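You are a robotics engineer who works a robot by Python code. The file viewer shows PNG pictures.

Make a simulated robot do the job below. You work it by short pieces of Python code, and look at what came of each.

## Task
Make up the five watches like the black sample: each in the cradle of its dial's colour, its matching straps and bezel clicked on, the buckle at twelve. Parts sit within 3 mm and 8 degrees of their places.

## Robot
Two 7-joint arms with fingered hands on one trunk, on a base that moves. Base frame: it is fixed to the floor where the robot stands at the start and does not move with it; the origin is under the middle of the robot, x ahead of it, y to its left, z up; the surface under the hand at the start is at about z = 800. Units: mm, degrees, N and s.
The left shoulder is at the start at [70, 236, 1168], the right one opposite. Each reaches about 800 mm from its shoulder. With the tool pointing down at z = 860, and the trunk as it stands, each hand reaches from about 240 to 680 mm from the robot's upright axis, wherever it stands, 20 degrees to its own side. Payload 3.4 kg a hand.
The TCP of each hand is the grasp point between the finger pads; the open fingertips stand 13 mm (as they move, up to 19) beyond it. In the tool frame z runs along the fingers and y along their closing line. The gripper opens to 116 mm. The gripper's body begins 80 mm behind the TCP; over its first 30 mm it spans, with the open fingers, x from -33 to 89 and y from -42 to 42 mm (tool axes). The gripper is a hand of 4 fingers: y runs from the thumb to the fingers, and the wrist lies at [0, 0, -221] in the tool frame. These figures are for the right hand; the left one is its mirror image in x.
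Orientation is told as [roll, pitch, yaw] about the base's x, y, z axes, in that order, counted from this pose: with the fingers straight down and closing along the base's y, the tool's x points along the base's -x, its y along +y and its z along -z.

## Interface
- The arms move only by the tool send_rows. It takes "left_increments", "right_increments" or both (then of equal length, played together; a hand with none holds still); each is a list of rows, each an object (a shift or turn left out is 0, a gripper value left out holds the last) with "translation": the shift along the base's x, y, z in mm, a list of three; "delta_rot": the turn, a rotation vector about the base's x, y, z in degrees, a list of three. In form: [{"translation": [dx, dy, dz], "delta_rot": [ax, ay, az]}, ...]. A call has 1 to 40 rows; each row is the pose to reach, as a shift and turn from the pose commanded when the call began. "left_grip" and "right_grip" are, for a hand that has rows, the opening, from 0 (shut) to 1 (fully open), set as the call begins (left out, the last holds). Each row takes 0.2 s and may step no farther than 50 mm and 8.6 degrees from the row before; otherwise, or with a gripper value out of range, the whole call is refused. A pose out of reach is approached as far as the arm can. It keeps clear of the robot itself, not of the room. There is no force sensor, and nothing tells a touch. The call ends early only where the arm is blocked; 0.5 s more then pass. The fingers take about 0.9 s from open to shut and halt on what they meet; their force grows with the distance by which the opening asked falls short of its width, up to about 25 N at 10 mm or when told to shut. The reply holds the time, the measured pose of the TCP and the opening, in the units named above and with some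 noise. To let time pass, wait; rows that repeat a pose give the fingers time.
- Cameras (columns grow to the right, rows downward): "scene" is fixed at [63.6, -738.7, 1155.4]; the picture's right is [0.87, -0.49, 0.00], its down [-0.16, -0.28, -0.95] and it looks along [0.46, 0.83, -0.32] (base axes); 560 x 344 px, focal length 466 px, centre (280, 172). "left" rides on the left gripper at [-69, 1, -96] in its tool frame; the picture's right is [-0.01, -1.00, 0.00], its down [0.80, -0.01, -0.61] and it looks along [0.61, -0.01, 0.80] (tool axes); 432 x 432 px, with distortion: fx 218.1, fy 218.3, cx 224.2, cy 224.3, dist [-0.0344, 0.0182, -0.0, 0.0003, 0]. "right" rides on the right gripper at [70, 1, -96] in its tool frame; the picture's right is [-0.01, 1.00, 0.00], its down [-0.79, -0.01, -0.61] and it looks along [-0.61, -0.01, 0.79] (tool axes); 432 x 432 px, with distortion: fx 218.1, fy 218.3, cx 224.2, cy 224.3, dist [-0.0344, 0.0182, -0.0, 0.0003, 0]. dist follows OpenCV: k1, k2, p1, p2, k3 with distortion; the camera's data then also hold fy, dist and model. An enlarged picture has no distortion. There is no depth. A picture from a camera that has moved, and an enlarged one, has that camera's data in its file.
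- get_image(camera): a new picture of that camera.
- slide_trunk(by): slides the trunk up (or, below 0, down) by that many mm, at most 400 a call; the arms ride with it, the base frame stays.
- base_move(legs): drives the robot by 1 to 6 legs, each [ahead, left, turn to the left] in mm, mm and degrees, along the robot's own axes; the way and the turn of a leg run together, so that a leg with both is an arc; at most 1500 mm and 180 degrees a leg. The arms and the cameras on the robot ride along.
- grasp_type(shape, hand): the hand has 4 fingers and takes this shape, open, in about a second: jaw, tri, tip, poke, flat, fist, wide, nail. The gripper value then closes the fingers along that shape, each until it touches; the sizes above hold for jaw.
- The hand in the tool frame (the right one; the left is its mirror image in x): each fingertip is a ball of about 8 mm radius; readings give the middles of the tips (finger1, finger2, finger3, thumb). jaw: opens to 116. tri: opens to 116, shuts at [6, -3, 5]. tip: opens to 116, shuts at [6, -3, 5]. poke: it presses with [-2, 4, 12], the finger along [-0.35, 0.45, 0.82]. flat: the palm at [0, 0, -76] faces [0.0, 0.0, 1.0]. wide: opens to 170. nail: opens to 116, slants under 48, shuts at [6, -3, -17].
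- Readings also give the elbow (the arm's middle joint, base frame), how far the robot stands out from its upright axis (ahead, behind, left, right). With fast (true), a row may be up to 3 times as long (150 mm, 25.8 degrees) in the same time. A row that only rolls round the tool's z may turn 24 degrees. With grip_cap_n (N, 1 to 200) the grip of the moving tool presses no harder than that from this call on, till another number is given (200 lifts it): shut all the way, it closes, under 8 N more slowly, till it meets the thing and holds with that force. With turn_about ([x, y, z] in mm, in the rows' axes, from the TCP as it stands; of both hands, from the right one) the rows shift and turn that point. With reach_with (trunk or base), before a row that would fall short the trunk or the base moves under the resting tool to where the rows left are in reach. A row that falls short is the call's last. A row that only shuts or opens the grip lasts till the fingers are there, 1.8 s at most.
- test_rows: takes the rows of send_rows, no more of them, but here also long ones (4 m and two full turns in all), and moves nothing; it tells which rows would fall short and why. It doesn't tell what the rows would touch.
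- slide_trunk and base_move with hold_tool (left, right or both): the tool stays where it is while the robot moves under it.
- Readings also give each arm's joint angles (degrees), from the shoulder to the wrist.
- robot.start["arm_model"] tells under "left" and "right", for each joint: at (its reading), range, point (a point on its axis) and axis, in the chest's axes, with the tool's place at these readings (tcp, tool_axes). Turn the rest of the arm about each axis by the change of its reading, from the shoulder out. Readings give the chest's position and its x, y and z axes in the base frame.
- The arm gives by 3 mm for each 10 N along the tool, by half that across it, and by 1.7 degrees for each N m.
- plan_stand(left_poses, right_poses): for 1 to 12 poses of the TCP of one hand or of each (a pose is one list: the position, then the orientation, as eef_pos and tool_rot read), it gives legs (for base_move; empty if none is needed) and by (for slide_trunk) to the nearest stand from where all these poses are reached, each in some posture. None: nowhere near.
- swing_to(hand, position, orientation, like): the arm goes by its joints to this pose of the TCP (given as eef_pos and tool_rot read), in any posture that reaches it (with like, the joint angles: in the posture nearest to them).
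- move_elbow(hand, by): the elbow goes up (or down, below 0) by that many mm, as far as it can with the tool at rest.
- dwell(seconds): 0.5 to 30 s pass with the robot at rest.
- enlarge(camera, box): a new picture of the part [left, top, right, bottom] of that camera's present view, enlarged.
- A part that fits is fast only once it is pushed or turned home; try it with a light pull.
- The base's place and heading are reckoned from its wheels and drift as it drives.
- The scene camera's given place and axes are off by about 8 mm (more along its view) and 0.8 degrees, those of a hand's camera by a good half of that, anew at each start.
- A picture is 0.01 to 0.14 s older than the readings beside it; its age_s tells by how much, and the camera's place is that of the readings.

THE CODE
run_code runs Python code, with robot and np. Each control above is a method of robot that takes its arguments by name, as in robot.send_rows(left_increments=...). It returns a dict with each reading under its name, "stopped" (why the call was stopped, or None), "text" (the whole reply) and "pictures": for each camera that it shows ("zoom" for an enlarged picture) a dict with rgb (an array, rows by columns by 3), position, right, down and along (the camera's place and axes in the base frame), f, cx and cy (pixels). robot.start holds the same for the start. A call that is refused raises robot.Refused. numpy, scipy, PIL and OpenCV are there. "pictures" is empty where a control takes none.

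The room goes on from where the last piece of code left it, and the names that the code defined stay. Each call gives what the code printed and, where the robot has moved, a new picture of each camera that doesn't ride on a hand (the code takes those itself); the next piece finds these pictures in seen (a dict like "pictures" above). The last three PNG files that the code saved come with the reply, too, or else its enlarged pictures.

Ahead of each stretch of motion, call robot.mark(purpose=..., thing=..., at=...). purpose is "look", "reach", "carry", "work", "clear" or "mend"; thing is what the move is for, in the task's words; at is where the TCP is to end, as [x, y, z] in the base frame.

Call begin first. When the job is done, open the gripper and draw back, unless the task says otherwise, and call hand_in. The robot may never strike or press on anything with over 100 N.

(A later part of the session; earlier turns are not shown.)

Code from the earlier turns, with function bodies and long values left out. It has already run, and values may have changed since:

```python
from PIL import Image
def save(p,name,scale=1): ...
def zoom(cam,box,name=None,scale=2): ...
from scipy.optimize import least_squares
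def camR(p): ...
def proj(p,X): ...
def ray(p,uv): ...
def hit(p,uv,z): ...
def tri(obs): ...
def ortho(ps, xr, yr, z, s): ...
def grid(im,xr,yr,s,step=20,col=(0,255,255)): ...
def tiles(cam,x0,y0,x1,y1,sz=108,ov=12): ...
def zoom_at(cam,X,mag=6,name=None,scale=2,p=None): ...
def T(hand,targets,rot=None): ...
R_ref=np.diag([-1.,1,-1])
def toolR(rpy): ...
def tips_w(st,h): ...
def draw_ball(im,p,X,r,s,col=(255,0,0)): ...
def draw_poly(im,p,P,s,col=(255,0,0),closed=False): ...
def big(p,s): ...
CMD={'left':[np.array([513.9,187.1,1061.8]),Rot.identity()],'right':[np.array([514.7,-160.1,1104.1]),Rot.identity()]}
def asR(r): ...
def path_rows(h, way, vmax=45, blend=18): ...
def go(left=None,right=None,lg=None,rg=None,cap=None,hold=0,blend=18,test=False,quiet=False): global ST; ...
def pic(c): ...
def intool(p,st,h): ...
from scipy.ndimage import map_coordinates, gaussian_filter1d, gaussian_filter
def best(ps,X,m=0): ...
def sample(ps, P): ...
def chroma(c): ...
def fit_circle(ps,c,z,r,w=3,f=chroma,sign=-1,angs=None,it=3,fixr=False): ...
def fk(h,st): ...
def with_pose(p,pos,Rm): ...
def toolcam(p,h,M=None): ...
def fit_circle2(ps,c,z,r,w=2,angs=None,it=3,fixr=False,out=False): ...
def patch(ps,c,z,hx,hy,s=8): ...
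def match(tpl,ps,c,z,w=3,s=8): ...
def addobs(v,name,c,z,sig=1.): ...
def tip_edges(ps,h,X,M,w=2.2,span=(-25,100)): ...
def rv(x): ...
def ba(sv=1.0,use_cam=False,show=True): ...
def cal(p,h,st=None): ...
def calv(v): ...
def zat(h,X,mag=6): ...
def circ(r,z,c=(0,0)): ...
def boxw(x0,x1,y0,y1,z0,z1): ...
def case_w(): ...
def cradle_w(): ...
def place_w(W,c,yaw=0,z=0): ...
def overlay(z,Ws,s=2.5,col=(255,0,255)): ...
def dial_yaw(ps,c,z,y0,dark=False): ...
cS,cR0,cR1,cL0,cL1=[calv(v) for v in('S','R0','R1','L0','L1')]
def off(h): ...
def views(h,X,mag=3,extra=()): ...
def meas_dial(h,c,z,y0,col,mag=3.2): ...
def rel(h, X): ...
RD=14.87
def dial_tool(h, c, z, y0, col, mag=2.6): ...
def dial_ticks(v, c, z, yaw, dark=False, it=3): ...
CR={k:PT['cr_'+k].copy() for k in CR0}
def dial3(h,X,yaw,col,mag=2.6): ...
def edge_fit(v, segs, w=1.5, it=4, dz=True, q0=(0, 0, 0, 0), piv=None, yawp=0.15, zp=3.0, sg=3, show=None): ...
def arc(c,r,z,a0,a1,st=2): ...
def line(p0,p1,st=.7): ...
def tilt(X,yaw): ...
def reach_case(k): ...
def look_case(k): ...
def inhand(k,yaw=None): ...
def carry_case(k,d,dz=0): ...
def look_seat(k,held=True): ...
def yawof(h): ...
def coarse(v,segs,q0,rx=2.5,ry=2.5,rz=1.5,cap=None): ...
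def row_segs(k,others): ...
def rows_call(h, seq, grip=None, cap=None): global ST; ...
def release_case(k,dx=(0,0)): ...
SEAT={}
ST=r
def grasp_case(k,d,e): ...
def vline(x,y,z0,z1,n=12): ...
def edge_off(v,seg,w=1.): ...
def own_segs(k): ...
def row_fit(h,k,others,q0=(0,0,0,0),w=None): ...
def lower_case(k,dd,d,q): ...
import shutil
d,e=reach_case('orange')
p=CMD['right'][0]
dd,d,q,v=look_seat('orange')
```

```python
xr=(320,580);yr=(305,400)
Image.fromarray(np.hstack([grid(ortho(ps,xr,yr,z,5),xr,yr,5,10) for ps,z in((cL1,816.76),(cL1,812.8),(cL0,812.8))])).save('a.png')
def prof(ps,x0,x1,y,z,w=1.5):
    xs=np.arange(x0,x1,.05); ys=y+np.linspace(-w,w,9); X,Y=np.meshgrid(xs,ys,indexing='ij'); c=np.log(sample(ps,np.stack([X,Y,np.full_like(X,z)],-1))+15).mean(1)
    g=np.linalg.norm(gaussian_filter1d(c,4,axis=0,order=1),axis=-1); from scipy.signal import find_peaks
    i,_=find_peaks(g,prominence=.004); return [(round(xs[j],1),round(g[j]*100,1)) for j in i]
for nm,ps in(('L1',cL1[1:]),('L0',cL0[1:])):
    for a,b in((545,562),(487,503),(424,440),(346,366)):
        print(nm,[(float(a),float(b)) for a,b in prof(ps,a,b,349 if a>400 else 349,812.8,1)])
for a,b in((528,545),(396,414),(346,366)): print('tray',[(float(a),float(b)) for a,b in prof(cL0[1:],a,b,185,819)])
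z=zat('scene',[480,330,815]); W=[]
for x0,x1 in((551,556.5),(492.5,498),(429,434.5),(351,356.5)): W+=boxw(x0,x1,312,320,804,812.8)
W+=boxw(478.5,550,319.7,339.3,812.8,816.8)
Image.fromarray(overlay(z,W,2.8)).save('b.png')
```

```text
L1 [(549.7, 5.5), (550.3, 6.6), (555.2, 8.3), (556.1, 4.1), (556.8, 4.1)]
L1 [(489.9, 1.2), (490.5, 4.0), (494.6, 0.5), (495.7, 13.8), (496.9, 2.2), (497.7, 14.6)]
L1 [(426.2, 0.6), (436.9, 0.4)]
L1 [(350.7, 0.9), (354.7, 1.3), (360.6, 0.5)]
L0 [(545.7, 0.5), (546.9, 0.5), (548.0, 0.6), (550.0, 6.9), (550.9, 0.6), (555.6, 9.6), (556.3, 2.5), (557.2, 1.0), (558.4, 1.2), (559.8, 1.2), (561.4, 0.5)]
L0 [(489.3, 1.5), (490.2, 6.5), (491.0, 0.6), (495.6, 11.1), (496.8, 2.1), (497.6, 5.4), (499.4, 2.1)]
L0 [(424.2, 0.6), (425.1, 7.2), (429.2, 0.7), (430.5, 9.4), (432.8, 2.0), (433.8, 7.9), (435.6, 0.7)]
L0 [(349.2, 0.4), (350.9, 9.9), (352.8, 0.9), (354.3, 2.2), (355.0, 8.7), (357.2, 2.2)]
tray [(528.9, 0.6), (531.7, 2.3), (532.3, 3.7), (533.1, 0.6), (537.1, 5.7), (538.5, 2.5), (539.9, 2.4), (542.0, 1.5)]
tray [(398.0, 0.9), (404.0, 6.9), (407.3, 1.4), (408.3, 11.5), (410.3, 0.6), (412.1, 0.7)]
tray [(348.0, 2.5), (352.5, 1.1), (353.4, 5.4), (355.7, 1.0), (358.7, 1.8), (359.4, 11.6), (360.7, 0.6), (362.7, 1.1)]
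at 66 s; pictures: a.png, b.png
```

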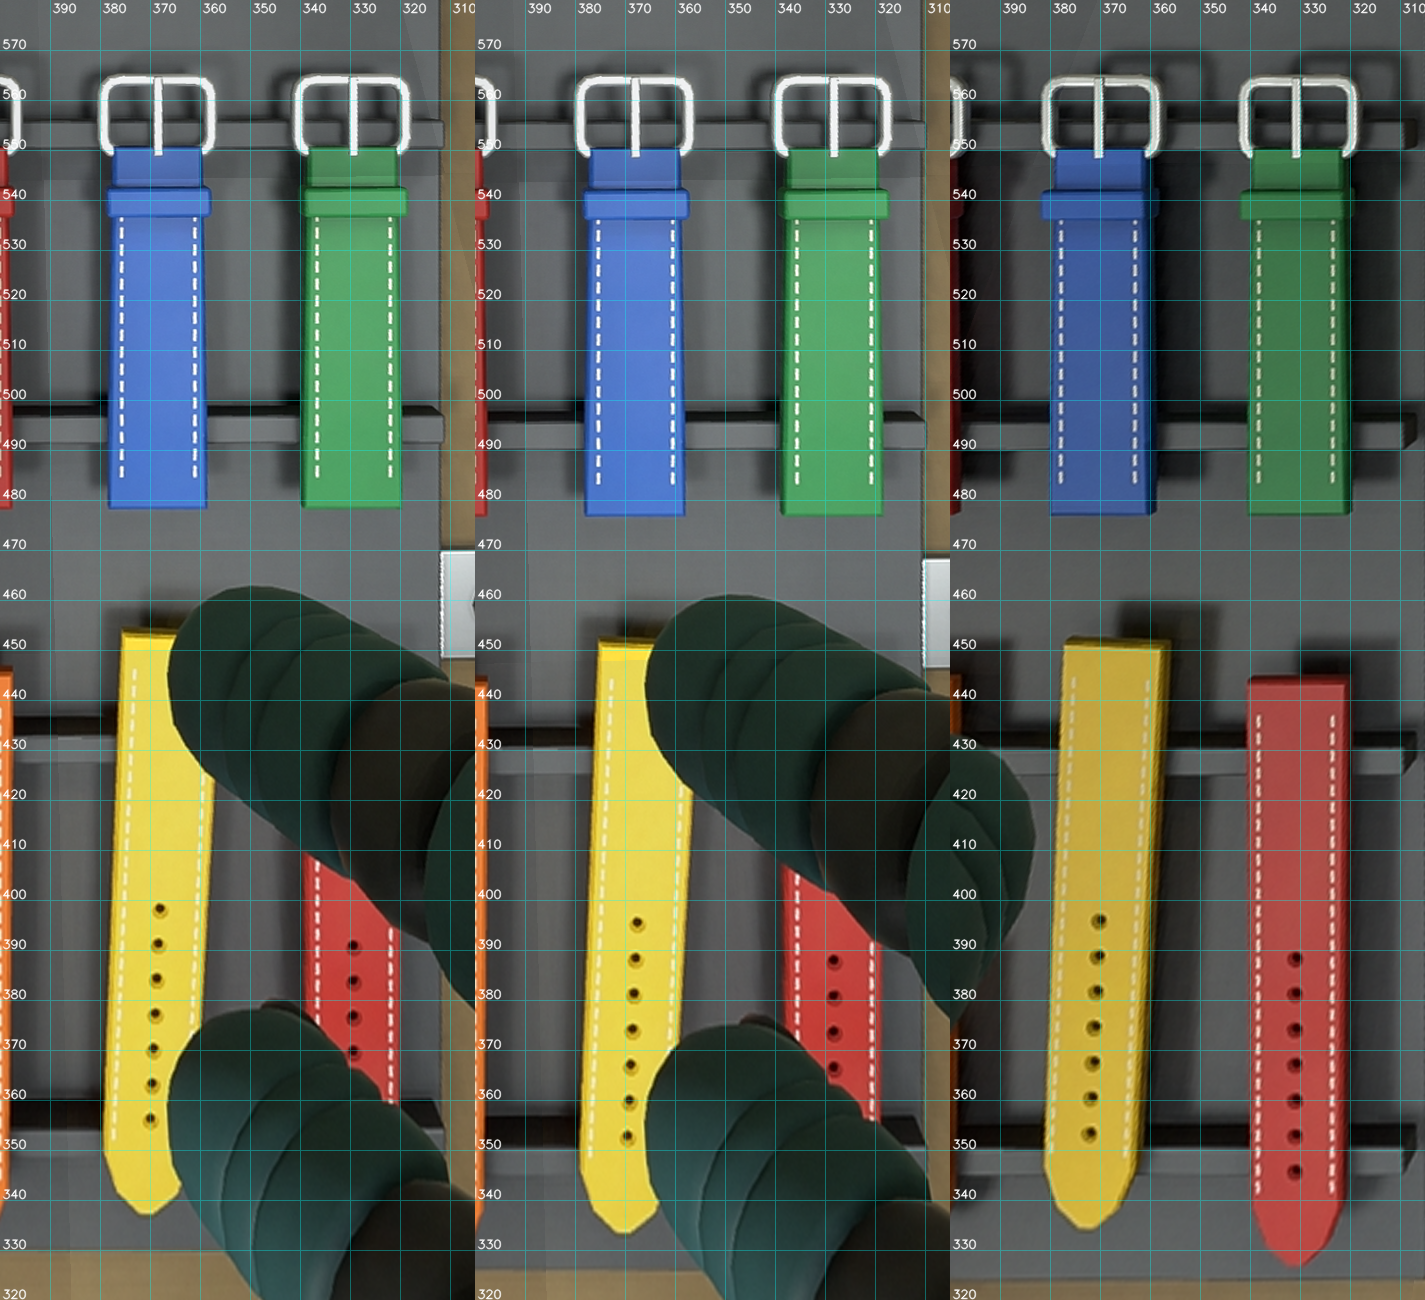

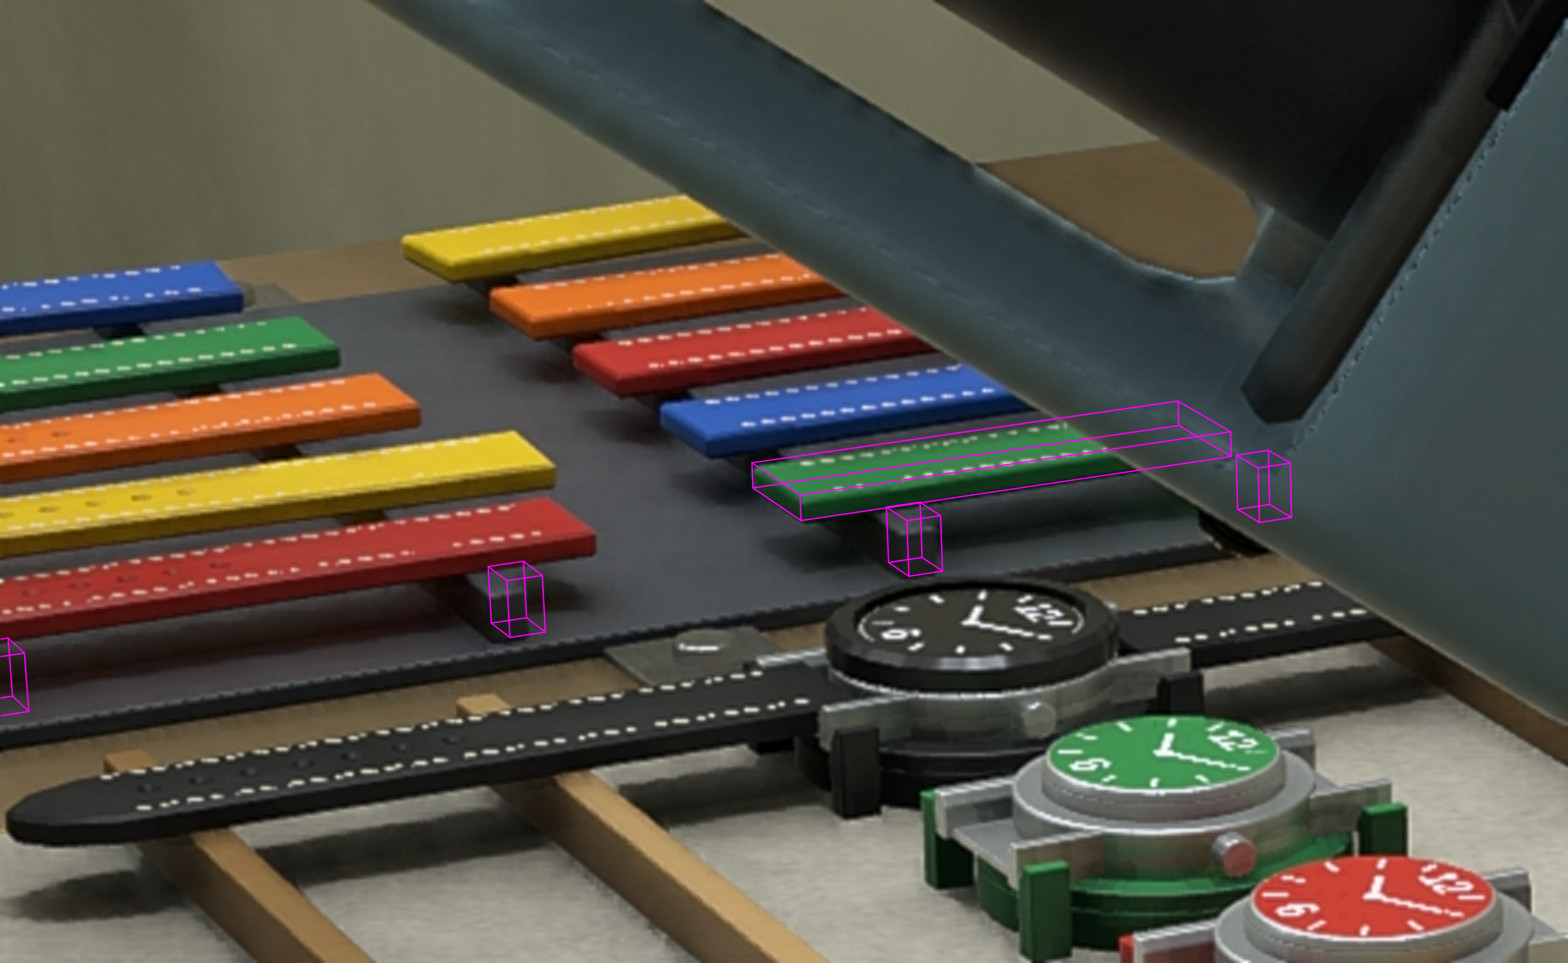

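```python
from scipy import ndimage as ndi
def strap_patch(v,T,s0,s1,hw=12,s=10):
    # T=(origin at the end's top centre, R with x along the strap away from the case)
    ss=np.arange(s0,s1,1/s); ws=np.arange(-hw,hw+.01,1/s); S,W=np.meshgrid(ss,ws,indexing='ij')
    P=T[0]+S[...,None]*T[1][:,0]+W[...,None]*T[1][:,1]; return sample(v,P),S,W,P
def dashes(v,T,s0,s1):
    im,S,W,P=strap_patch(v,T,s0,s1); g=np.log(np.nan_to_num(im,nan=0).min(-1)+12); g=gaussian_filter(g,1)
    th=g-ndi.grey_opening(g,size=(1,17)); th[np.isnan(im).any(-1)]=0
    lab,n=ndi.label(th>.33); out=[]
    for i,sl in enumerate(ndi.find_objects(lab)):
        m=lab==i+1; L_=(sl[0].stop-sl[0].start)/10; B=(sl[1].stop-sl[1].start)/10
        if 1.3<L_<3.0 and .25<B<1.6 and sl[0].start>0 and sl[0].stop<len(S):
            w=np.clip(th*m,0,.6*th[m].max()); out.append(((S*w).sum()/w.sum(),(W*w).sum()/w.sum(),L_))
    return np.array(out).reshape(-1,3)
def TT(x,y,z,yaw,kind): return (np.array([x,y,z],float),rv([0,0,yaw+(180 if kind=='t' else 0)]))
Tb=TT(478.4,407.4,816.76,0,'b'); Tt=TT(445.3,407.4,816.76,0,'t')
for T,e in((Tb,60),(Tt,105)):
    D=dashes(cL1[1:],T,0,e)
    for sg in(1,-1):
        a=D[np.abs(D[:,1]-sg*7.3)<1]; a=a[np.argsort(a[:,0])]; print(len(a),a[:,0],a[:,1].mean().round(2),np.polyfit(a[:,0],a[:,1],1),np.median(np.diff(a[:,0])))
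print([(float(a),float(b)) for a,b in prof(cL1[1:],474,483,407.4,816.76,5)],[(float(a),float(b)) for a,b in prof(cL1[1:],440,450,407.4,816.76,5)])
# the sample's stitches against its case
for kind,x in(('b',483.5),('t',441.3)):
    D=dashes(cL0[1:],TT(x,216.9,823,0,kind),0,60)
    for sg in(1,-1):
        a=D[np.abs(D[:,1]-sg*7.3)<1]; a=a[np.argsort(a[:,0])]; print(kind,a[:,0],a[:,1].mean().round(2))
print(dial_ticks(cL0[1:],(462.3,217),828.15,0))
im1=np.nan_to_num(strap_patch(cL1[1:],Tb,-5,90,14,10)[0]).astype(np.uint8); im2=np.nan_to_num(strap_patch(cL1[1:],Tt,-5,120,14,10)[0]).astype(np.uint8)
Image.fromarray(np.vstack([np.pad(im1.transpose(1,0,2),((0,0),(0,300),(0,0))),im2.transpose(1,0,2)])).save('a.png')
```

```text
15 [ 7.27 10.68 14.1  17.49 20.93 24.3  27.76 31.1  34.55 37.95 41.36 44.76 48.16 51.57 54.97] 7.34 [0.   7.33] 3.403758535824281
15 [ 7.3  10.7  14.12 17.51 20.9  24.32 27.73 31.14 34.54 37.95 41.36 44.76 48.18 51.57 54.99] -7.28 [ 0.   -7.31] 3.410055093635
19 [ 7.98 11.37 14.75 18.19 21.59 25.02 28.43 31.86 35.2  38.67 42.02 45.52 48.92 52.25 55.65 59.14 62.59 72.78 96.68] 7.35 [0.   7.31] 3.418394763505237
24 [ 7.95 11.34 14.8  18.16 21.7  24.99 28.37 31.84 35.23 38.63 42.11 45.45 48.91 52.33 59.13 62.49 65.93 69.37 76.14 79.65 82.95 86.41 89.89 93.26] -7.3 [ 0.   -7.31] 3.435870670221405
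[(478.2, 4.7), (478.8, 2.4)] [(444.7, 8.4), (445.7, 8.6), (446.3, 4.4), (447.0, 8.8), (449.3, 3.3)]
b [ 7.73 11.08 14.52 17.9  21.33 24.67 28.11 31.55 34.89 38.32 41.75 45.14 48.6  51.94 55.33] 7.41
b [ 7.66 11.09 14.47 17.93 21.31 24.7  28.15 31.52 34.96 38.31 41.75 45.13 48.53 51.96 55.35] -7.23
t [ 7.45 10.82 14.25 17.65 21.03 24.46 27.89 31.29 34.7  38.18 41.51 44.84 48.36 51.7  55.15] 7.2
t [ 7.43 10.84 14.22 17.66 21.03 24.41 27.89 31.24 38.09 41.46 44.91 48.36 51.76] -7.42
(array([462.63, 216.95]), np.float64(12.307), np.float64(0.0), 0.014, 9)
at 66 s; pictures: a.png
```

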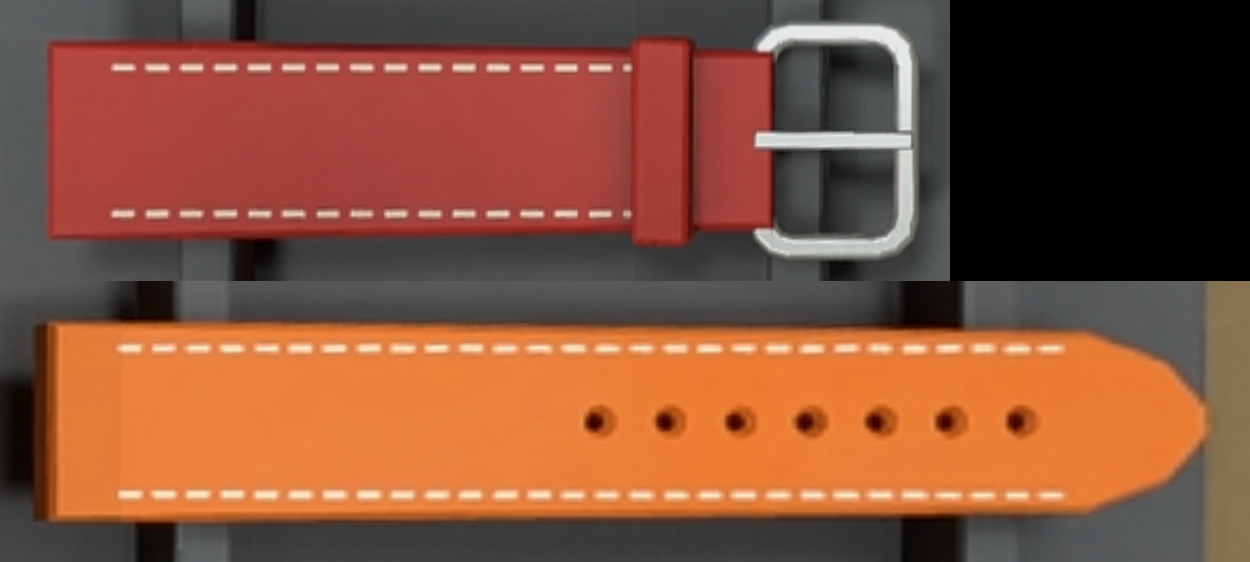

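```python
S1,PER,LAT,REND=7.5,3.41,7.31,21.17
def strap_fit(v,T,kind,smax=None,pitch_sig=.3,verbose=True,anchor=True):
    smax=smax or (58 if kind=='b' else 100); o=v[0]['position']; T=(T[0].copy(),T[1].copy())
    for it in range(3):
        im,S,W,P=strap_patch(v,T,-4,smax+3,hw=13)
        D=dashes_w(im,S,W)
        if it==0:
            # row offset and slope by voting
            bestv=(-1,)
            for sl in np.arange(-.12,.121,.005):
                r=D[:,1]-sl*(D[:,0]-30)
                for w0 in np.arange(-5,5.01,.2):
                    a=np.abs(r-w0-LAT)<.4;b=np.abs(r-w0+LAT)<.4; sc=a.sum()+b.sum()+2*min(a.sum(),b.sum())-np.abs(np.abs(r-w0)-LAT)[a|b].sum()*.3
                    if sc>bestv[0]: bestv=(sc,a|b,np.sign(r-w0),sl)
            m=bestv[1]; side=bestv[2][m]; D=D[m]; su=D[:,0]+bestv[3]*D[:,1]
            ph=np.angle(np.exp(2j*np.pi*su[su<su.min()+18]/PER).sum())*PER/2/np.pi
            n=np.round((su-ph)/PER); n=n-n.min() if anchor else n-np.round((S1-ph)/PER)
        else:
            m=(np.abs(np.abs(D[:,1])-LAT)<.5)&(np.abs((D[:,0]-S1+PER/2)%PER-PER/2)<.7)&(D[:,0]>S1-1); D=D[m]; side=np.sign(D[:,1]); n=np.round((D[:,0]-S1)/PER)
        E=T[0]+D[:,:1]*T[1][:,0]+D[:,1:2]*T[1][:,1]; U=(E-o)/np.linalg.norm(E-o,axis=1)[:,None]
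        Mo=np.stack([S1+PER*n,LAT*side,0*n],1); yaw0=np.degrees(np.arctan2(T[1][1,0],T[1][0,0]))
        mk=lambda q:(q[:3],rv([0,0,q[3]])@rv([0,-q[4],0])@rv([q[5],0,0]))
        def f(q):
            t,R_=mk(q); X=Mo@R_.T+t-o; return np.concatenate([np.cross(X,U).ravel()/.04,[q[4]/pitch_sig,q[5]/pitch_sig]])
        s=least_squares(f,[*T[0],yaw0,0,0],loss='soft_l1'); T=mk(s.x)
    yaw=(s.x[3]-(180 if kind=='t' else 0)+180)%360-180
    info=dict(end=s.x[:3].copy(),yaw=float(yaw),rise=float(s.x[4]),roll=float(s.x[5]),n=len(n),first=int(n.min()),err=float(np.median(np.abs(s.fun))*.04),T=T)
    if verbose: print('strap end',info['end'],'yaw %.2f rise %.2f roll %.2f n %d first %d err %.3f'%(yaw,s.x[4],s.x[5],len(n),n.min(),info['err']))
    return info
def dashes_w(im,S,W):
    g=np.log(np.nan_to_num(im,nan=0).min(-1)+12); g=gaussian_filter(g,1)
    th=g-ndi.grey_opening(g,size=(1,17)); th[ndi.binary_dilation(np.isnan(im).any(-1),iterations=3)]=0; out=[]
    for thr in(.2,.33,.55,.85):
        lab,n=ndi.label(th>thr)
        for i,sl in enumerate(ndi.find_objects(lab)):
            L_=(sl[0].stop-sl[0].start)/10; B=(sl[1].stop-sl[1].start)/10
            if 1.8<L_<3.0 and .35<B<1.5 and sl[0].start>0 and sl[0].stop<len(S):
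                m=lab[sl]==i+1; w=np.clip(th[sl]*m,0,.6*th[sl][m].max()); c=((S[sl]*w).sum()/w.sum(),(W[sl]*w).sum()/w.sum(),L_)
                if m.mean()>.5 and all(abs(c[0]-o[0])+abs(c[1]-o[1])>1 for o in out): out.append(c)
    return np.array(out).reshape(-1,3)
RACK={}
for k,y,yw in(('green',329.5,0),('blue',368.5,0),('red',407.4,0),('orange',446.5,0),('yellow',486.8,4)):
    RACK['b',k]=strap_fit(cL1[1:],TT(478.2,y,816.76,yw,'b'),'b')
for k,x,y,yw,ps in(('red',444.8,329.3,0,cL0),('yellow',452.3,366.5,-2,cL0),('orange',444.8,407.4,0,cL1),('green',444.8,446.5,0,cL0),('blue',444.5,486.5,-4,cL0)):
    RACK['t',k]=strap_fit(ps[1:],TT(x,y,816.76,yw,'t'),'t')
def strap_w(kind):
    if kind=='b': return boxw(0,72,-9.7,9.7,-4,0)+[np.array([[S1,s*LAT,0],[55,s*LAT,0]]) for s in(1,-1)]
    return boxw(0,103,-9.7,9.7,-4,0)+[np.array([[S1,s*LAT,0],[99,s*LAT,0]]) for s in(1,-1)]
def at_T(W,T): return [w@T[1].T+T[0] for w in W]
SG={'b':44.65,'t':46.8}
f=RACK['b','green']; g=f['T'][0]+SG['b']*f['T'][1][:,0]; hov=np.array([g[0],g[1]-1,834])
robot.mark(purpose='reach',thing='green buckle strap',at=[g[0],g[1],819])
pr=CMD['right'][0]
wl=[([hov[0]+4,hov[1]+8,875],0),(hov,0,20)]; wr=[([pr[0]+5,pr[1]-40,885],None),([540,-340,950],0)]
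r=go(left=wl,right=wr,test=True)
if 'every row' in r['text']:
    go(left=wl,right=wr)
    v=views('left',g,2,[f['T'][0]]); F=strap_fit(v,f['T'],'b')
    im=overlay(v[0],at_T(strap_w('b'),F['T']),2.2)
    for X in tips_w(ST,'left'): draw_ball(im,v[0],X,8,2.2)
    Image.fromarray(im).save('a.png'); save(zat('scene',g),'b.png',2.5)
    print('grip point - tcp',F['T'][0]+SG['b']*F['T'][1][:,0]-ST['left_eef_pos'])
```

```text
strap end [478.17 329.19 816.61] yaw 0.05 rise 0.07 roll -0.11 n 30 first 0 err 0.005
strap end [478.22 368.32 816.72] yaw 0.08 rise 0.43 roll -0.02 n 30 first 0 err 0.006
strap end [478.14 407.42 816.61] yaw 0.03 rise 0.08 roll 0.01 n 30 first 0 err 0.005
strap end [478.1  446.54 816.63] yaw -0.00 rise -0.01 roll 0.17 n 30 first 0 err 0.005
strap end [477.51 486.91 816.58] yaw 4.55 rise -0.03 roll 0.10 n 30 first 0 err 0.006
strap end [444.93 329.19 816.86] yaw -0.08 rise -0.04 roll -0.26 n 56 first 0 err 0.011
strap end [452.29 365.42 816.84] yaw -2.73 rise -0.06 roll -0.18 n 54 first 0 err 0.014
strap end [445.1  407.38 817.22] yaw 0.03 rise -0.08 roll 0.03 n 56 first 0 err 0.012
strap end [444.74 446.74 816.62] yaw -0.12 rise -0.01 roll -0.20 n 15 first 0 err 0.008
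strap end [442.65 486.71 816.93] yaw -4.94 rise -0.07 roll -0.17 n 38 first 0 err 0.011
8 every row is in reach
left fingertips at the last pose, as now bent (base frame): [[542.0, 348.0, 828.0], [504.0, 348.0, 828.0], [504.0, 308.0, 828.0], [542.0, 308.0, 829.0]]
right fingertips at the last pose, as now bent (base frame): [[521.0, -312.0, 946.0], [559.0, -312.0, 946.0], [559.0, -368.0, 946.0], [521.0, -368.0, 946.0]]
left t 68.8 cmd [522.82 328.24 834.  ] got [523.8, 330.0, 832.7] [0.0, 0.2, 0.0] w 24.4 [[-18.8, 20.1, 4.9], [19.4, 20.5, 4.9], [19.0, -19.1, 5.0], [-18.6, -19.5, 3.8]]
right t 68.8 cmd [ 540. -340.  950.] got [540.5, -340.6, 950.3] [0.0, 0.1, -0.3] w 39.3 [[19.4, 28.1, 4.9], [-19.8, 28.5, 5.0], [-18.9, -28.3, 5.3], [19.4, -28.1, 5.3]]
strap end [478.2  329.3  815.87] yaw -0.09 rise 0.05 roll 0.09 n 30 first 0 err 0.007
grip point - tcp [ -0.95  -0.77 -16.8 ]
at 69 s; pictures: scene, a.png, b.png
```

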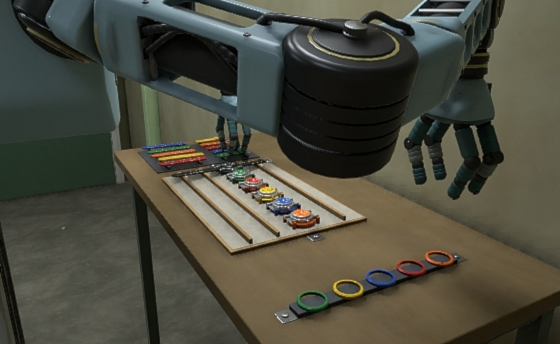

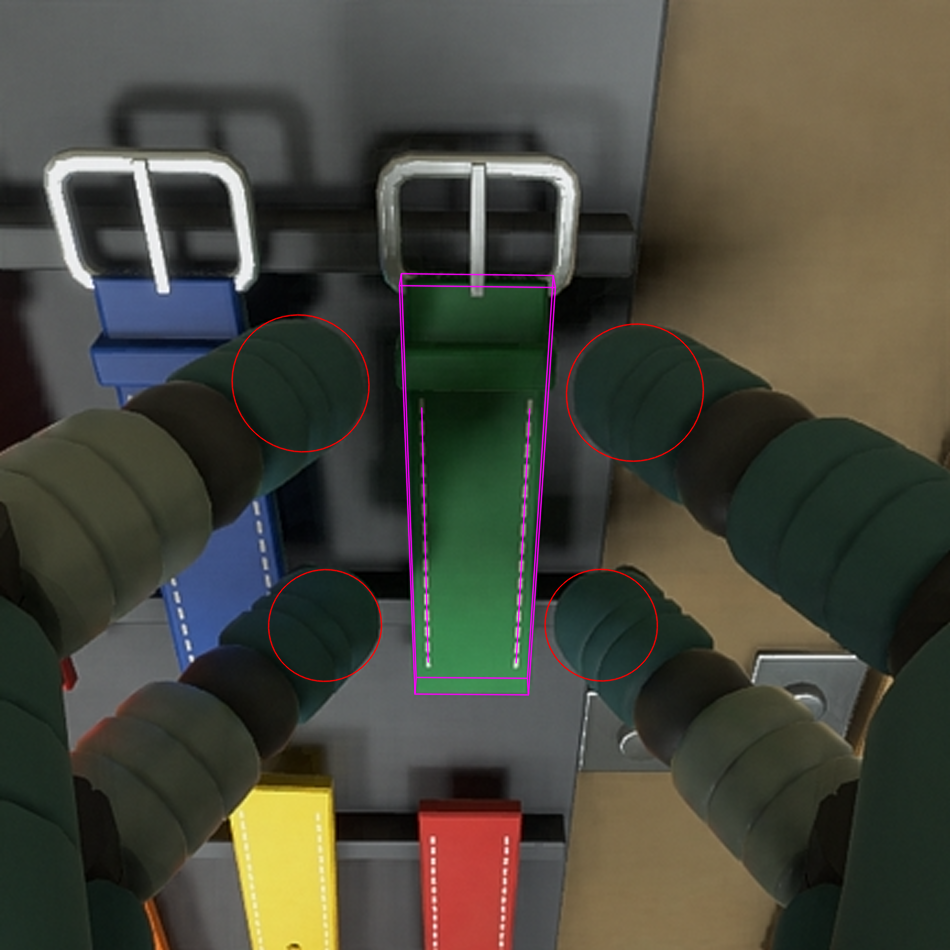

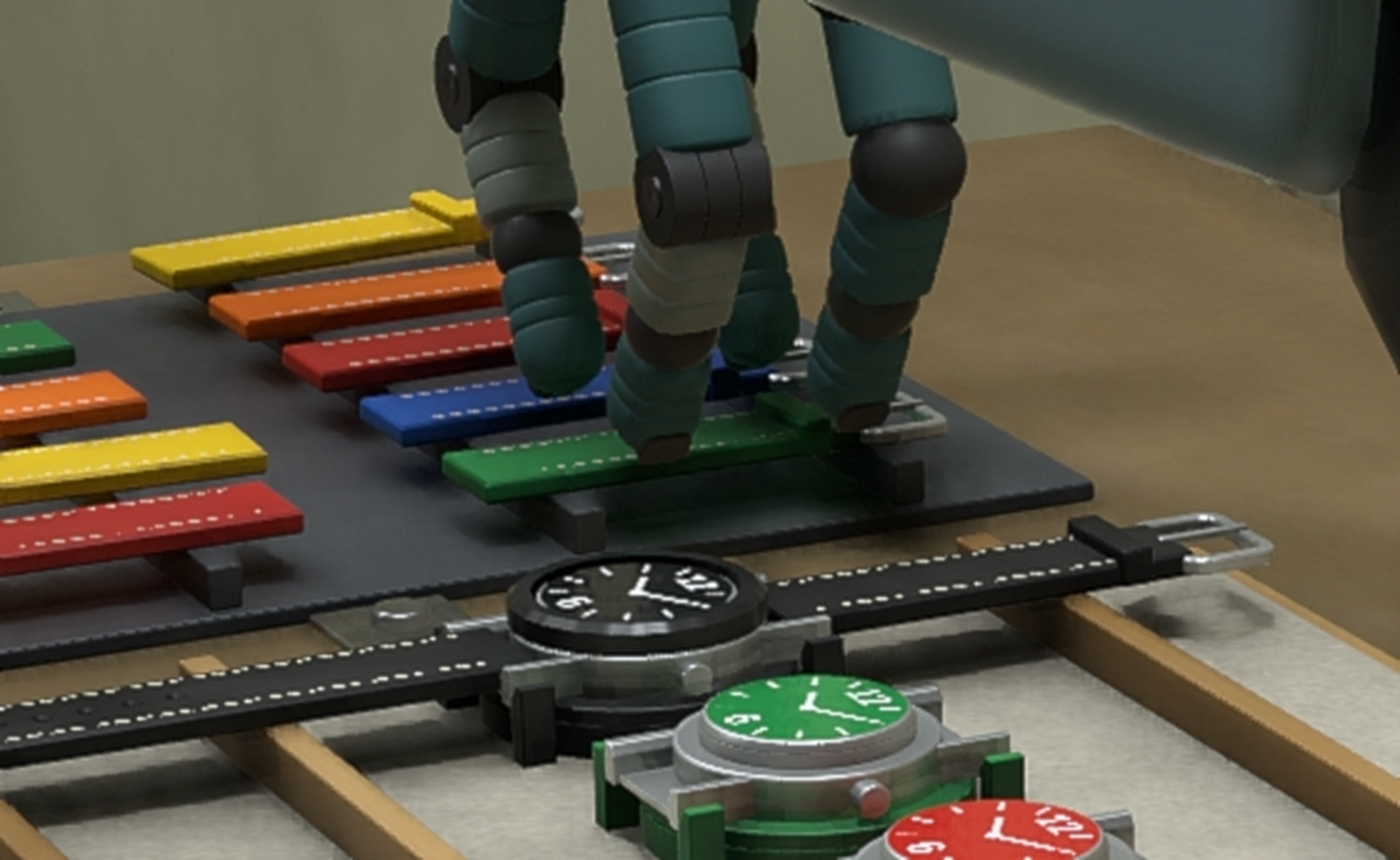

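```python
print(ST['t'],CMD['left'][0],ST['left_eef_pos'])
WATCH={}
for k in CR:
    v=[zat('scene',CR[k]+[0,0,10])]; c=fit_circle(v,CR[k],828.15,RD,w=3,it=4)[0]; t=dial_ticks(v,c,828.15,0,k=='yellow'); print(k,t[0]-CR[k][:2],t[1:]); WATCH[k]=t
save(zat('scene',CR['blue']+[0,0,6],5),'c.png',2.5)
def look_strap(kind,T,name='a.png',**kw):
    g=T[0]+SG[kind]*T[1][:,0]; v=views('left',g,2.2,[T[0]+8*T[1][:,0]]); F=strap_fit(v,T,kind,**kw)
    im=overlay(v[0],at_T(strap_w(kind),F['T']),2); Image.fromarray(im).save(name)
    F['rel']=F['T'][0]+SG[kind]*F['T'][1][:,0]-ST['left_eef_pos']; F['v']=v; F['tool']=(v[0]['Rt'].T@(F['T'][0]-v[0]['tcp']),v[0]['Rt'].T@F['T'][1]); print('grip point - tcp',F['rel']); return F
F=look_strap('b',RACK['b','green']['T'])
p=CMD['left'][0]; c=np.array([F['rel'][0],F['rel'][1]-1.2,0]); dz=F['rel'][2]+2.3
rows_call('left',[(p+c+[0,0,-1],0),(p+c+[0,0,dz*.4],0),(p+c+[0,0,dz*.8],0),(p+c+[0,0,dz],0)])
F=look_strap('b',F['T']); save(zat('scene',g),'b.png',2.5)
```

```text
68.8 [522.82 328.24 834.  ] [523.8, 330.0, 832.7]
green [-0.03 -1.37] (np.float64(12.49), np.float64(0.41), 0.084, 9)
red [-0.35 -1.12] (np.float64(12.326), np.float64(-0.76), 0.046, 9)
yellow [-0.05 -1.23] (np.float64(12.366), np.float64(-0.8), 0.108, 9)
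blue [-0.79 -1.06] (np.float64(12.286), np.float64(0.47), 0.065, 9)
orange [-0.21 -0.81] (np.float64(12.304), np.float64(-0.14), 0.055, 9)
strap end [478.22 329.3  815.93] yaw -0.09 rise 0.03 roll 0.09 n 30 first 0 err 0.010
grip point - tcp [ -0.93  -0.77 -16.75]
left t 69.9 cmd [521.88 326.26 819.55] got [521.7, 326.5, 819.6] [0.0, 0.2, 0.0] w 24.4 [[-18.8, 20.1, 4.9], [19.4, 20.5, 4.9], [19.0, -19.1, 5.0], [-18.6, -19.5, 3.8]]
strap end [477.96 329.31 817.62] yaw -0.71 rise 0.08 roll -0.01 n 30 first 0 err 0.008
grip point - tcp [ 0.91  2.26 -1.91]
at 70 s; pictures: scene, c.png, a.png, b.png
```

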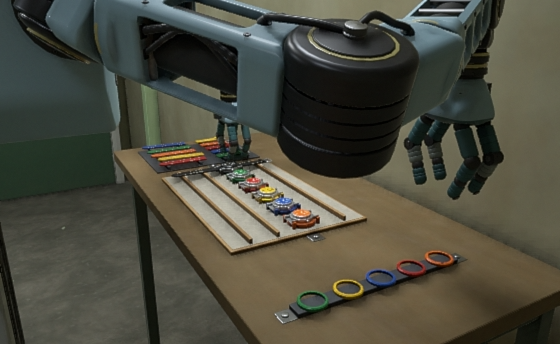

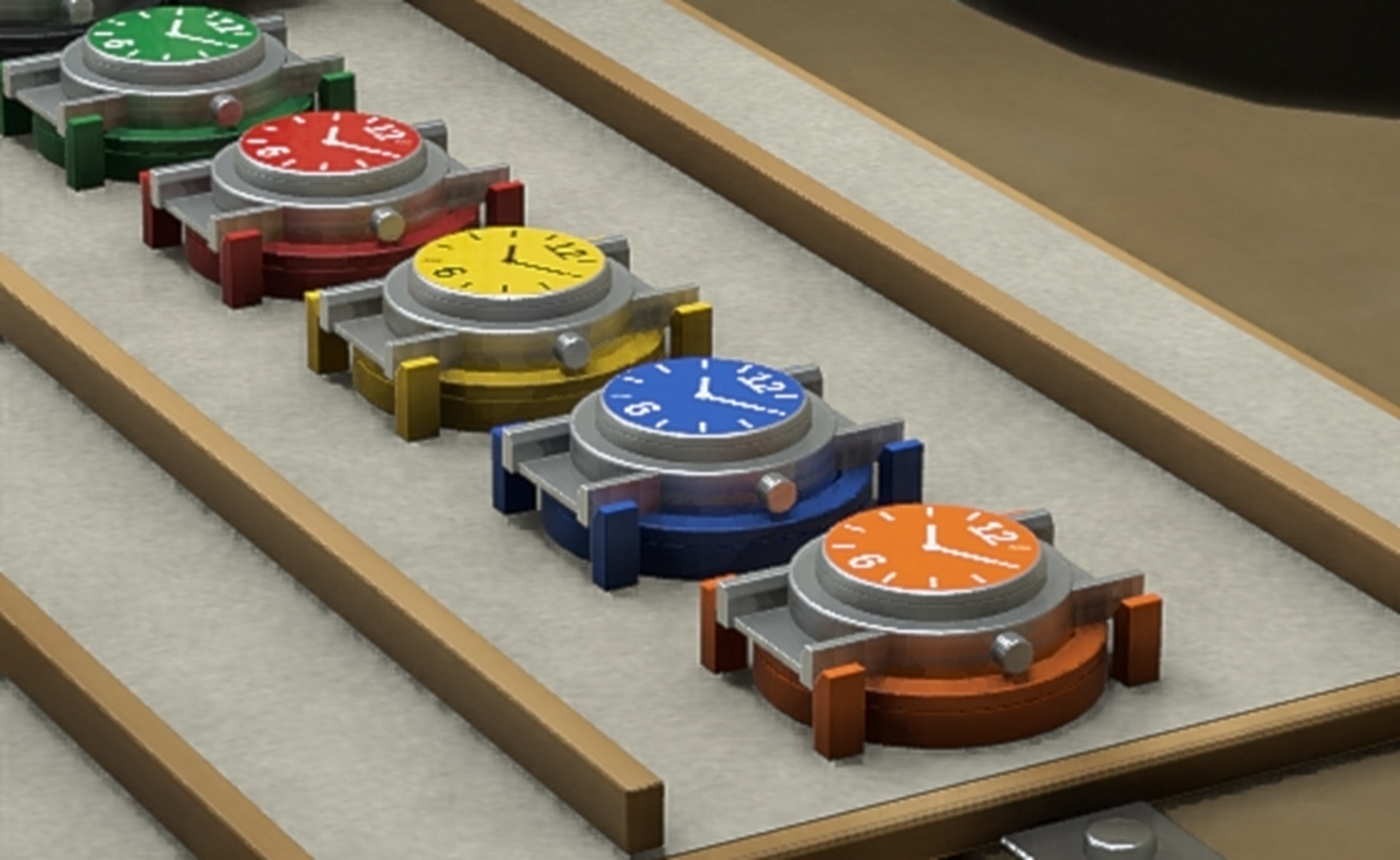

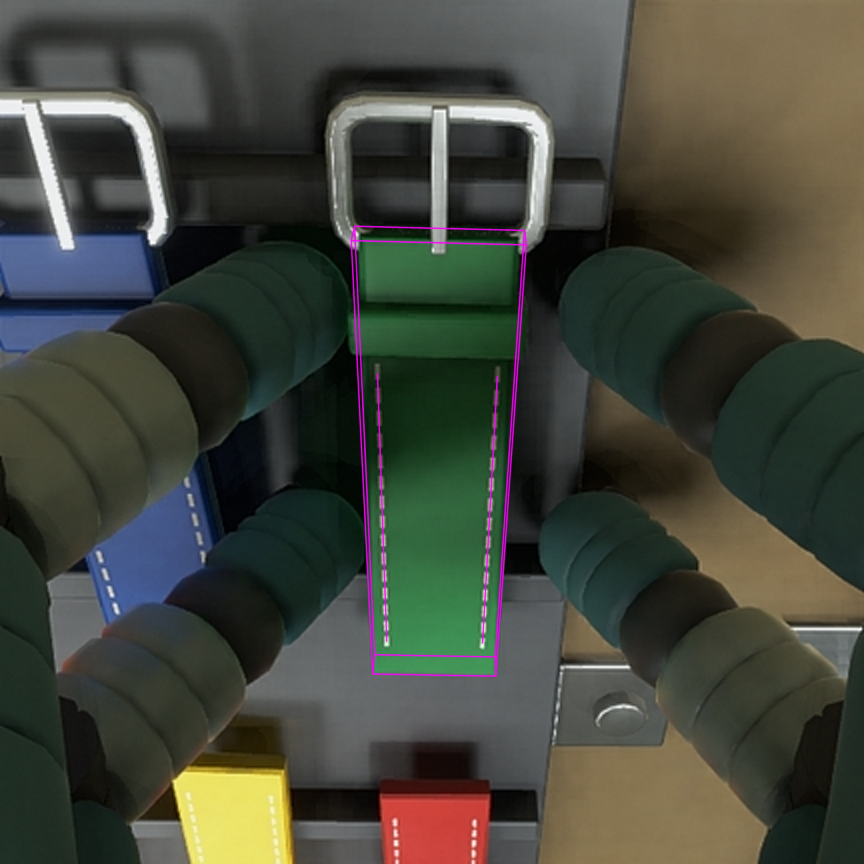

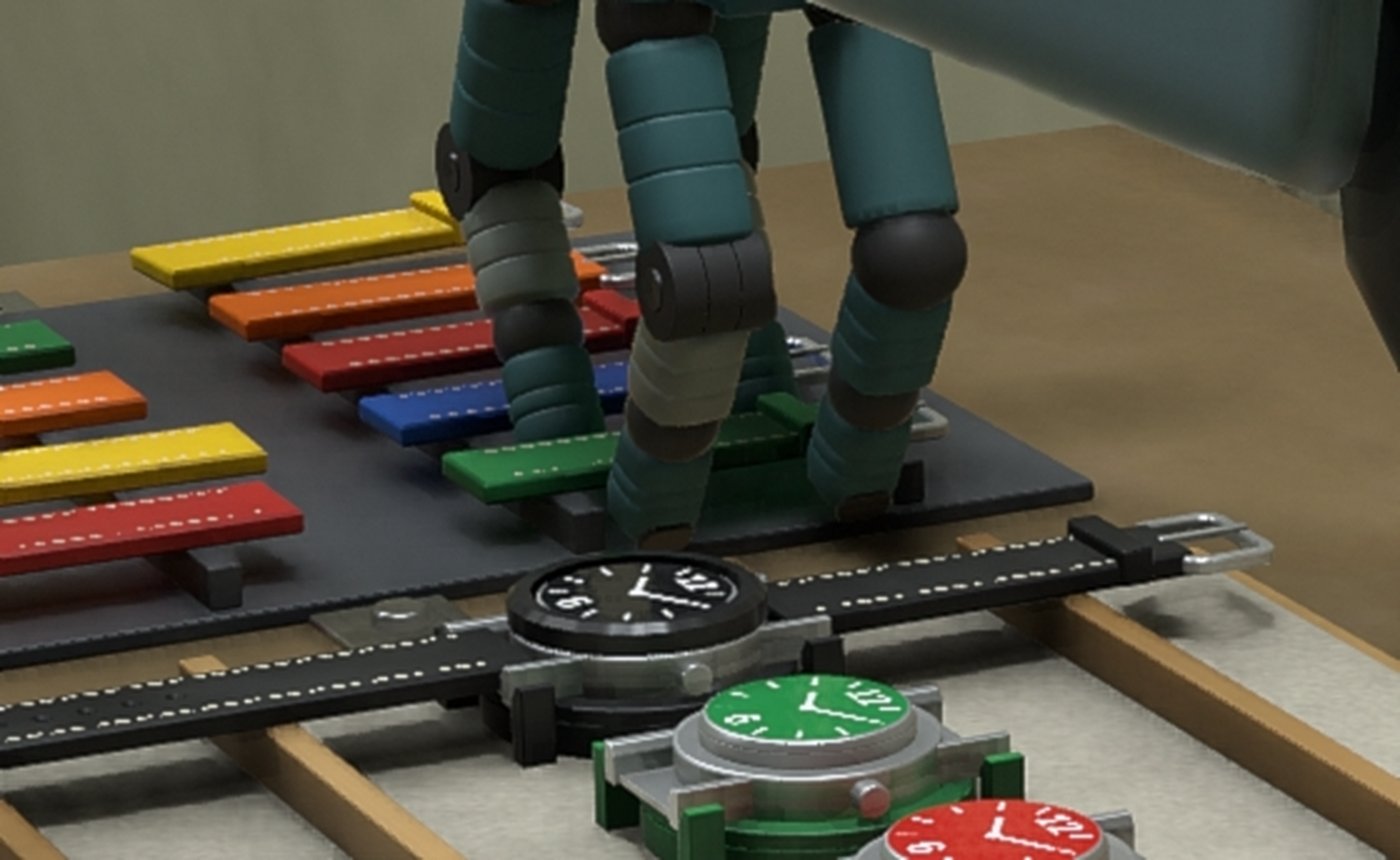

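```python
p=CMD['left'][0]
rows_call('left',[(p+[0,1,0],0)]*3,grip=15.5/116,cap=5)
F=look_strap('b',F['T'])
robot.mark(purpose='carry',thing='green buckle strap',at=[528,153,826])
p=CMD['left'][0]
rows_call('left',[(p+[0,0,z],0) for z in(3,9,16,20)])
F=look_strap('b',(F['T'][0]+[0,0,19],F['T'][1]),pitch_sig=5); print(F['tool'][0]); save(zat('scene',g+[0,0,10]),'b.png',2.5)
```

```text
left t 71.4 cmd [521.88 327.26 819.55] got [521.7, 327.0, 819.9] [0.0, 0.2, 0.0] w 20.1 [[-19.8, 15.6, 3.9], [18.4, 16.0, 4.0], [18.0, -15.8, 4.2], [-19.1, -17.0, 4.1]]
strap end [477.97 327.25 818.37] yaw -0.64 rise 0.48 roll 0.47 n 30 first 0 err 0.009
grip point - tcp [ 0.92 -0.25 -1.16]
left t 72.7 cmd [521.88 327.26 839.55] got [522.9, 324.9, 839.5] [0.0, 0.2, 0.0] w 19.5 [[-19.8, 15.6, 3.9], [18.4, 16.0, 4.0], [18.0, -15.8, 4.2], [-19.1, -17.0, 4.1]]
strap end [479.2  325.08 838.06] yaw -0.52 rise 0.35 roll 0.13 n 30 first 0 err 0.006
grip point - tcp [ 0.95 -0.22 -1.16]
[43.69  0.16  1.65]
at 73 s; pictures: scene, a.png, b.png
```

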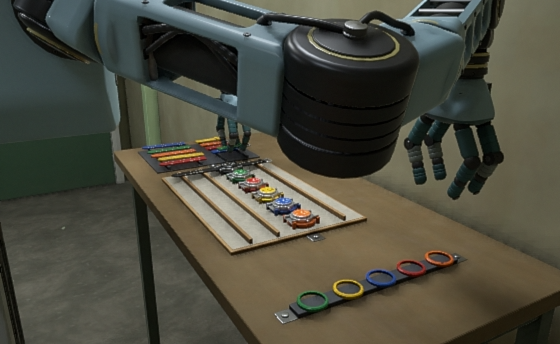

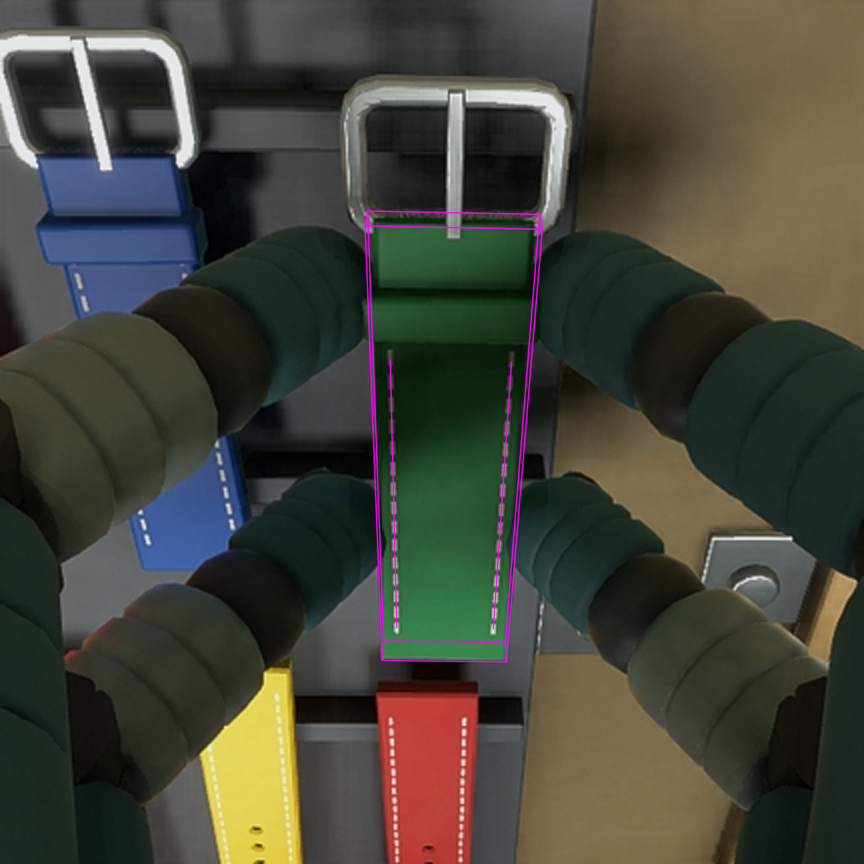

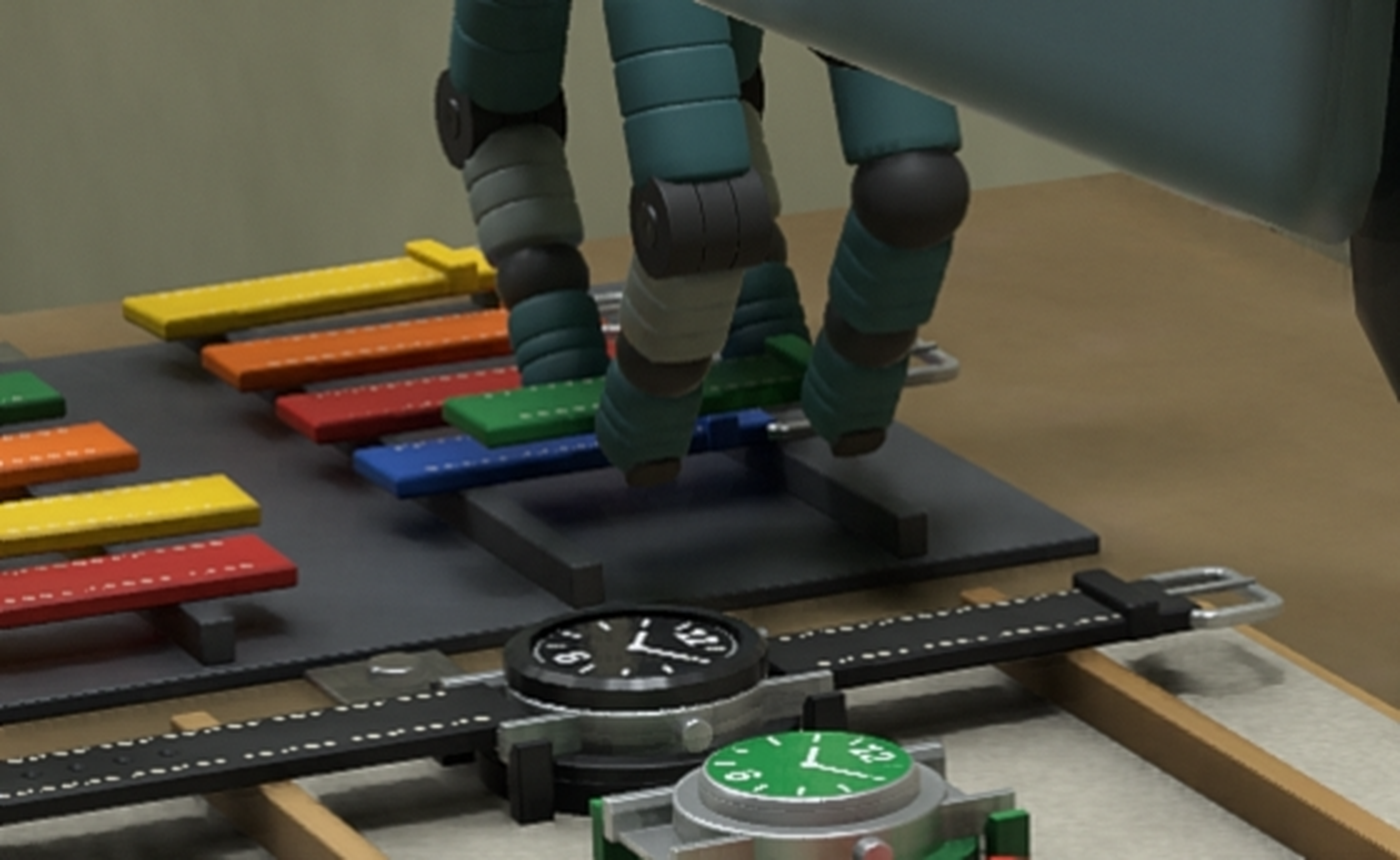

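```python
for kind,x in(('b',483.8),('t',441.4)):
    s_=strap_fit(cL0[1:],TT(x,216.9,823,0,kind),kind,pitch_sig=.05); print(s_['end']-[462.63,216.95,828.15])
SEATZ=-5.3
def carry_strap(kind,k,F,up=7.0,dy=0):
    sg=1 if kind=='b' else -1; wy=float(WATCH[k][2]); yw=yawof('left')+wy-F['yaw']
    endt=np.array([CR[k][0]+sg*REND,CR[k][1]+dy,827.9+SEATZ+up]); Rt=asR(yw).as_matrix()@R_ref
    t=endt-Rt@F['tool'][0]; p=CMD['left'][0]; u=(t-p)*[1,1,0]; u/=np.linalg.norm(u)
    go(left=[([*(p+u*8)[:2],858],None),([*(t-u*6)[:2],858],yw),(t,yw,18)],blend=14)
def held_T(F):
    p=cal(pic('left'),'left'); return (p['tcp']+p['Rt']@F['tool'][0],p['Rt']@F['tool'][1])
def look_joint(kind,k,T,name='a.png',pitch_sig=5,**kw):
    F=look_strap(kind,T,name,pitch_sig=pitch_sig,**kw)
    d=dial3('left',CR[k]+[0,0,11.2],float(WATCH[k][2]),k,3.5); sg=1 if kind=='b' else -1
    e=rv([0,0,-d[1]])@(F['end']-d[0])-[sg*REND,0,SEATZ]; F['e']=e; F['dyaw']=F['yaw']-d[1]; F['dial']=d
    print('dial',d[0],'yaw',d[1],d[4:],'| end error',e,'yaw error %.2f'%F['dyaw'])
    z=zat('left',(F['end']+d[0])/2,4); Image.fromarray(overlay(z,[],2)).save(name); return F
carry_strap('b','green',F)
F=look_joint('b','green',held_T(F)); save(zat('scene',CR['green']+[30,0,8]),'b.png',2.5)
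```

```text
strap end [483.59 217.04 822.68] yaw -0.04 rise 0.02 roll 0.01 n 30 first 0 err 0.008
[20.96  0.09 -5.47]
strap end [441.36 217.   822.95] yaw -0.03 rise -0.02 roll -0.02 n 56 first 0 err 0.015
[-21.27   0.05  -5.2 ]
left t 74.8 cmd [527.3  153.37 831.25] got [527.5, 150.5, 831.9] [0.1, -0.1, 0.9] w 19.5 [[-19.8, 15.6, 3.9], [18.4, 16.0, 4.0], [18.0, -15.8, 4.2], [-19.1, -17.0, 4.1]]
strap end [483.81 149.96 830.23] yaw 0.45 rise 0.52 roll 0.35 n 30 first 0 err 0.007
grip point - tcp [ 0.96 -0.19 -1.26]
dial [463.23 152.76 829.34] yaw 0.43 (0.017, 9) | end error [-0.61 -2.95  6.19] yaw error 0.02
at 75 s; pictures: scene, a.png, b.png
```

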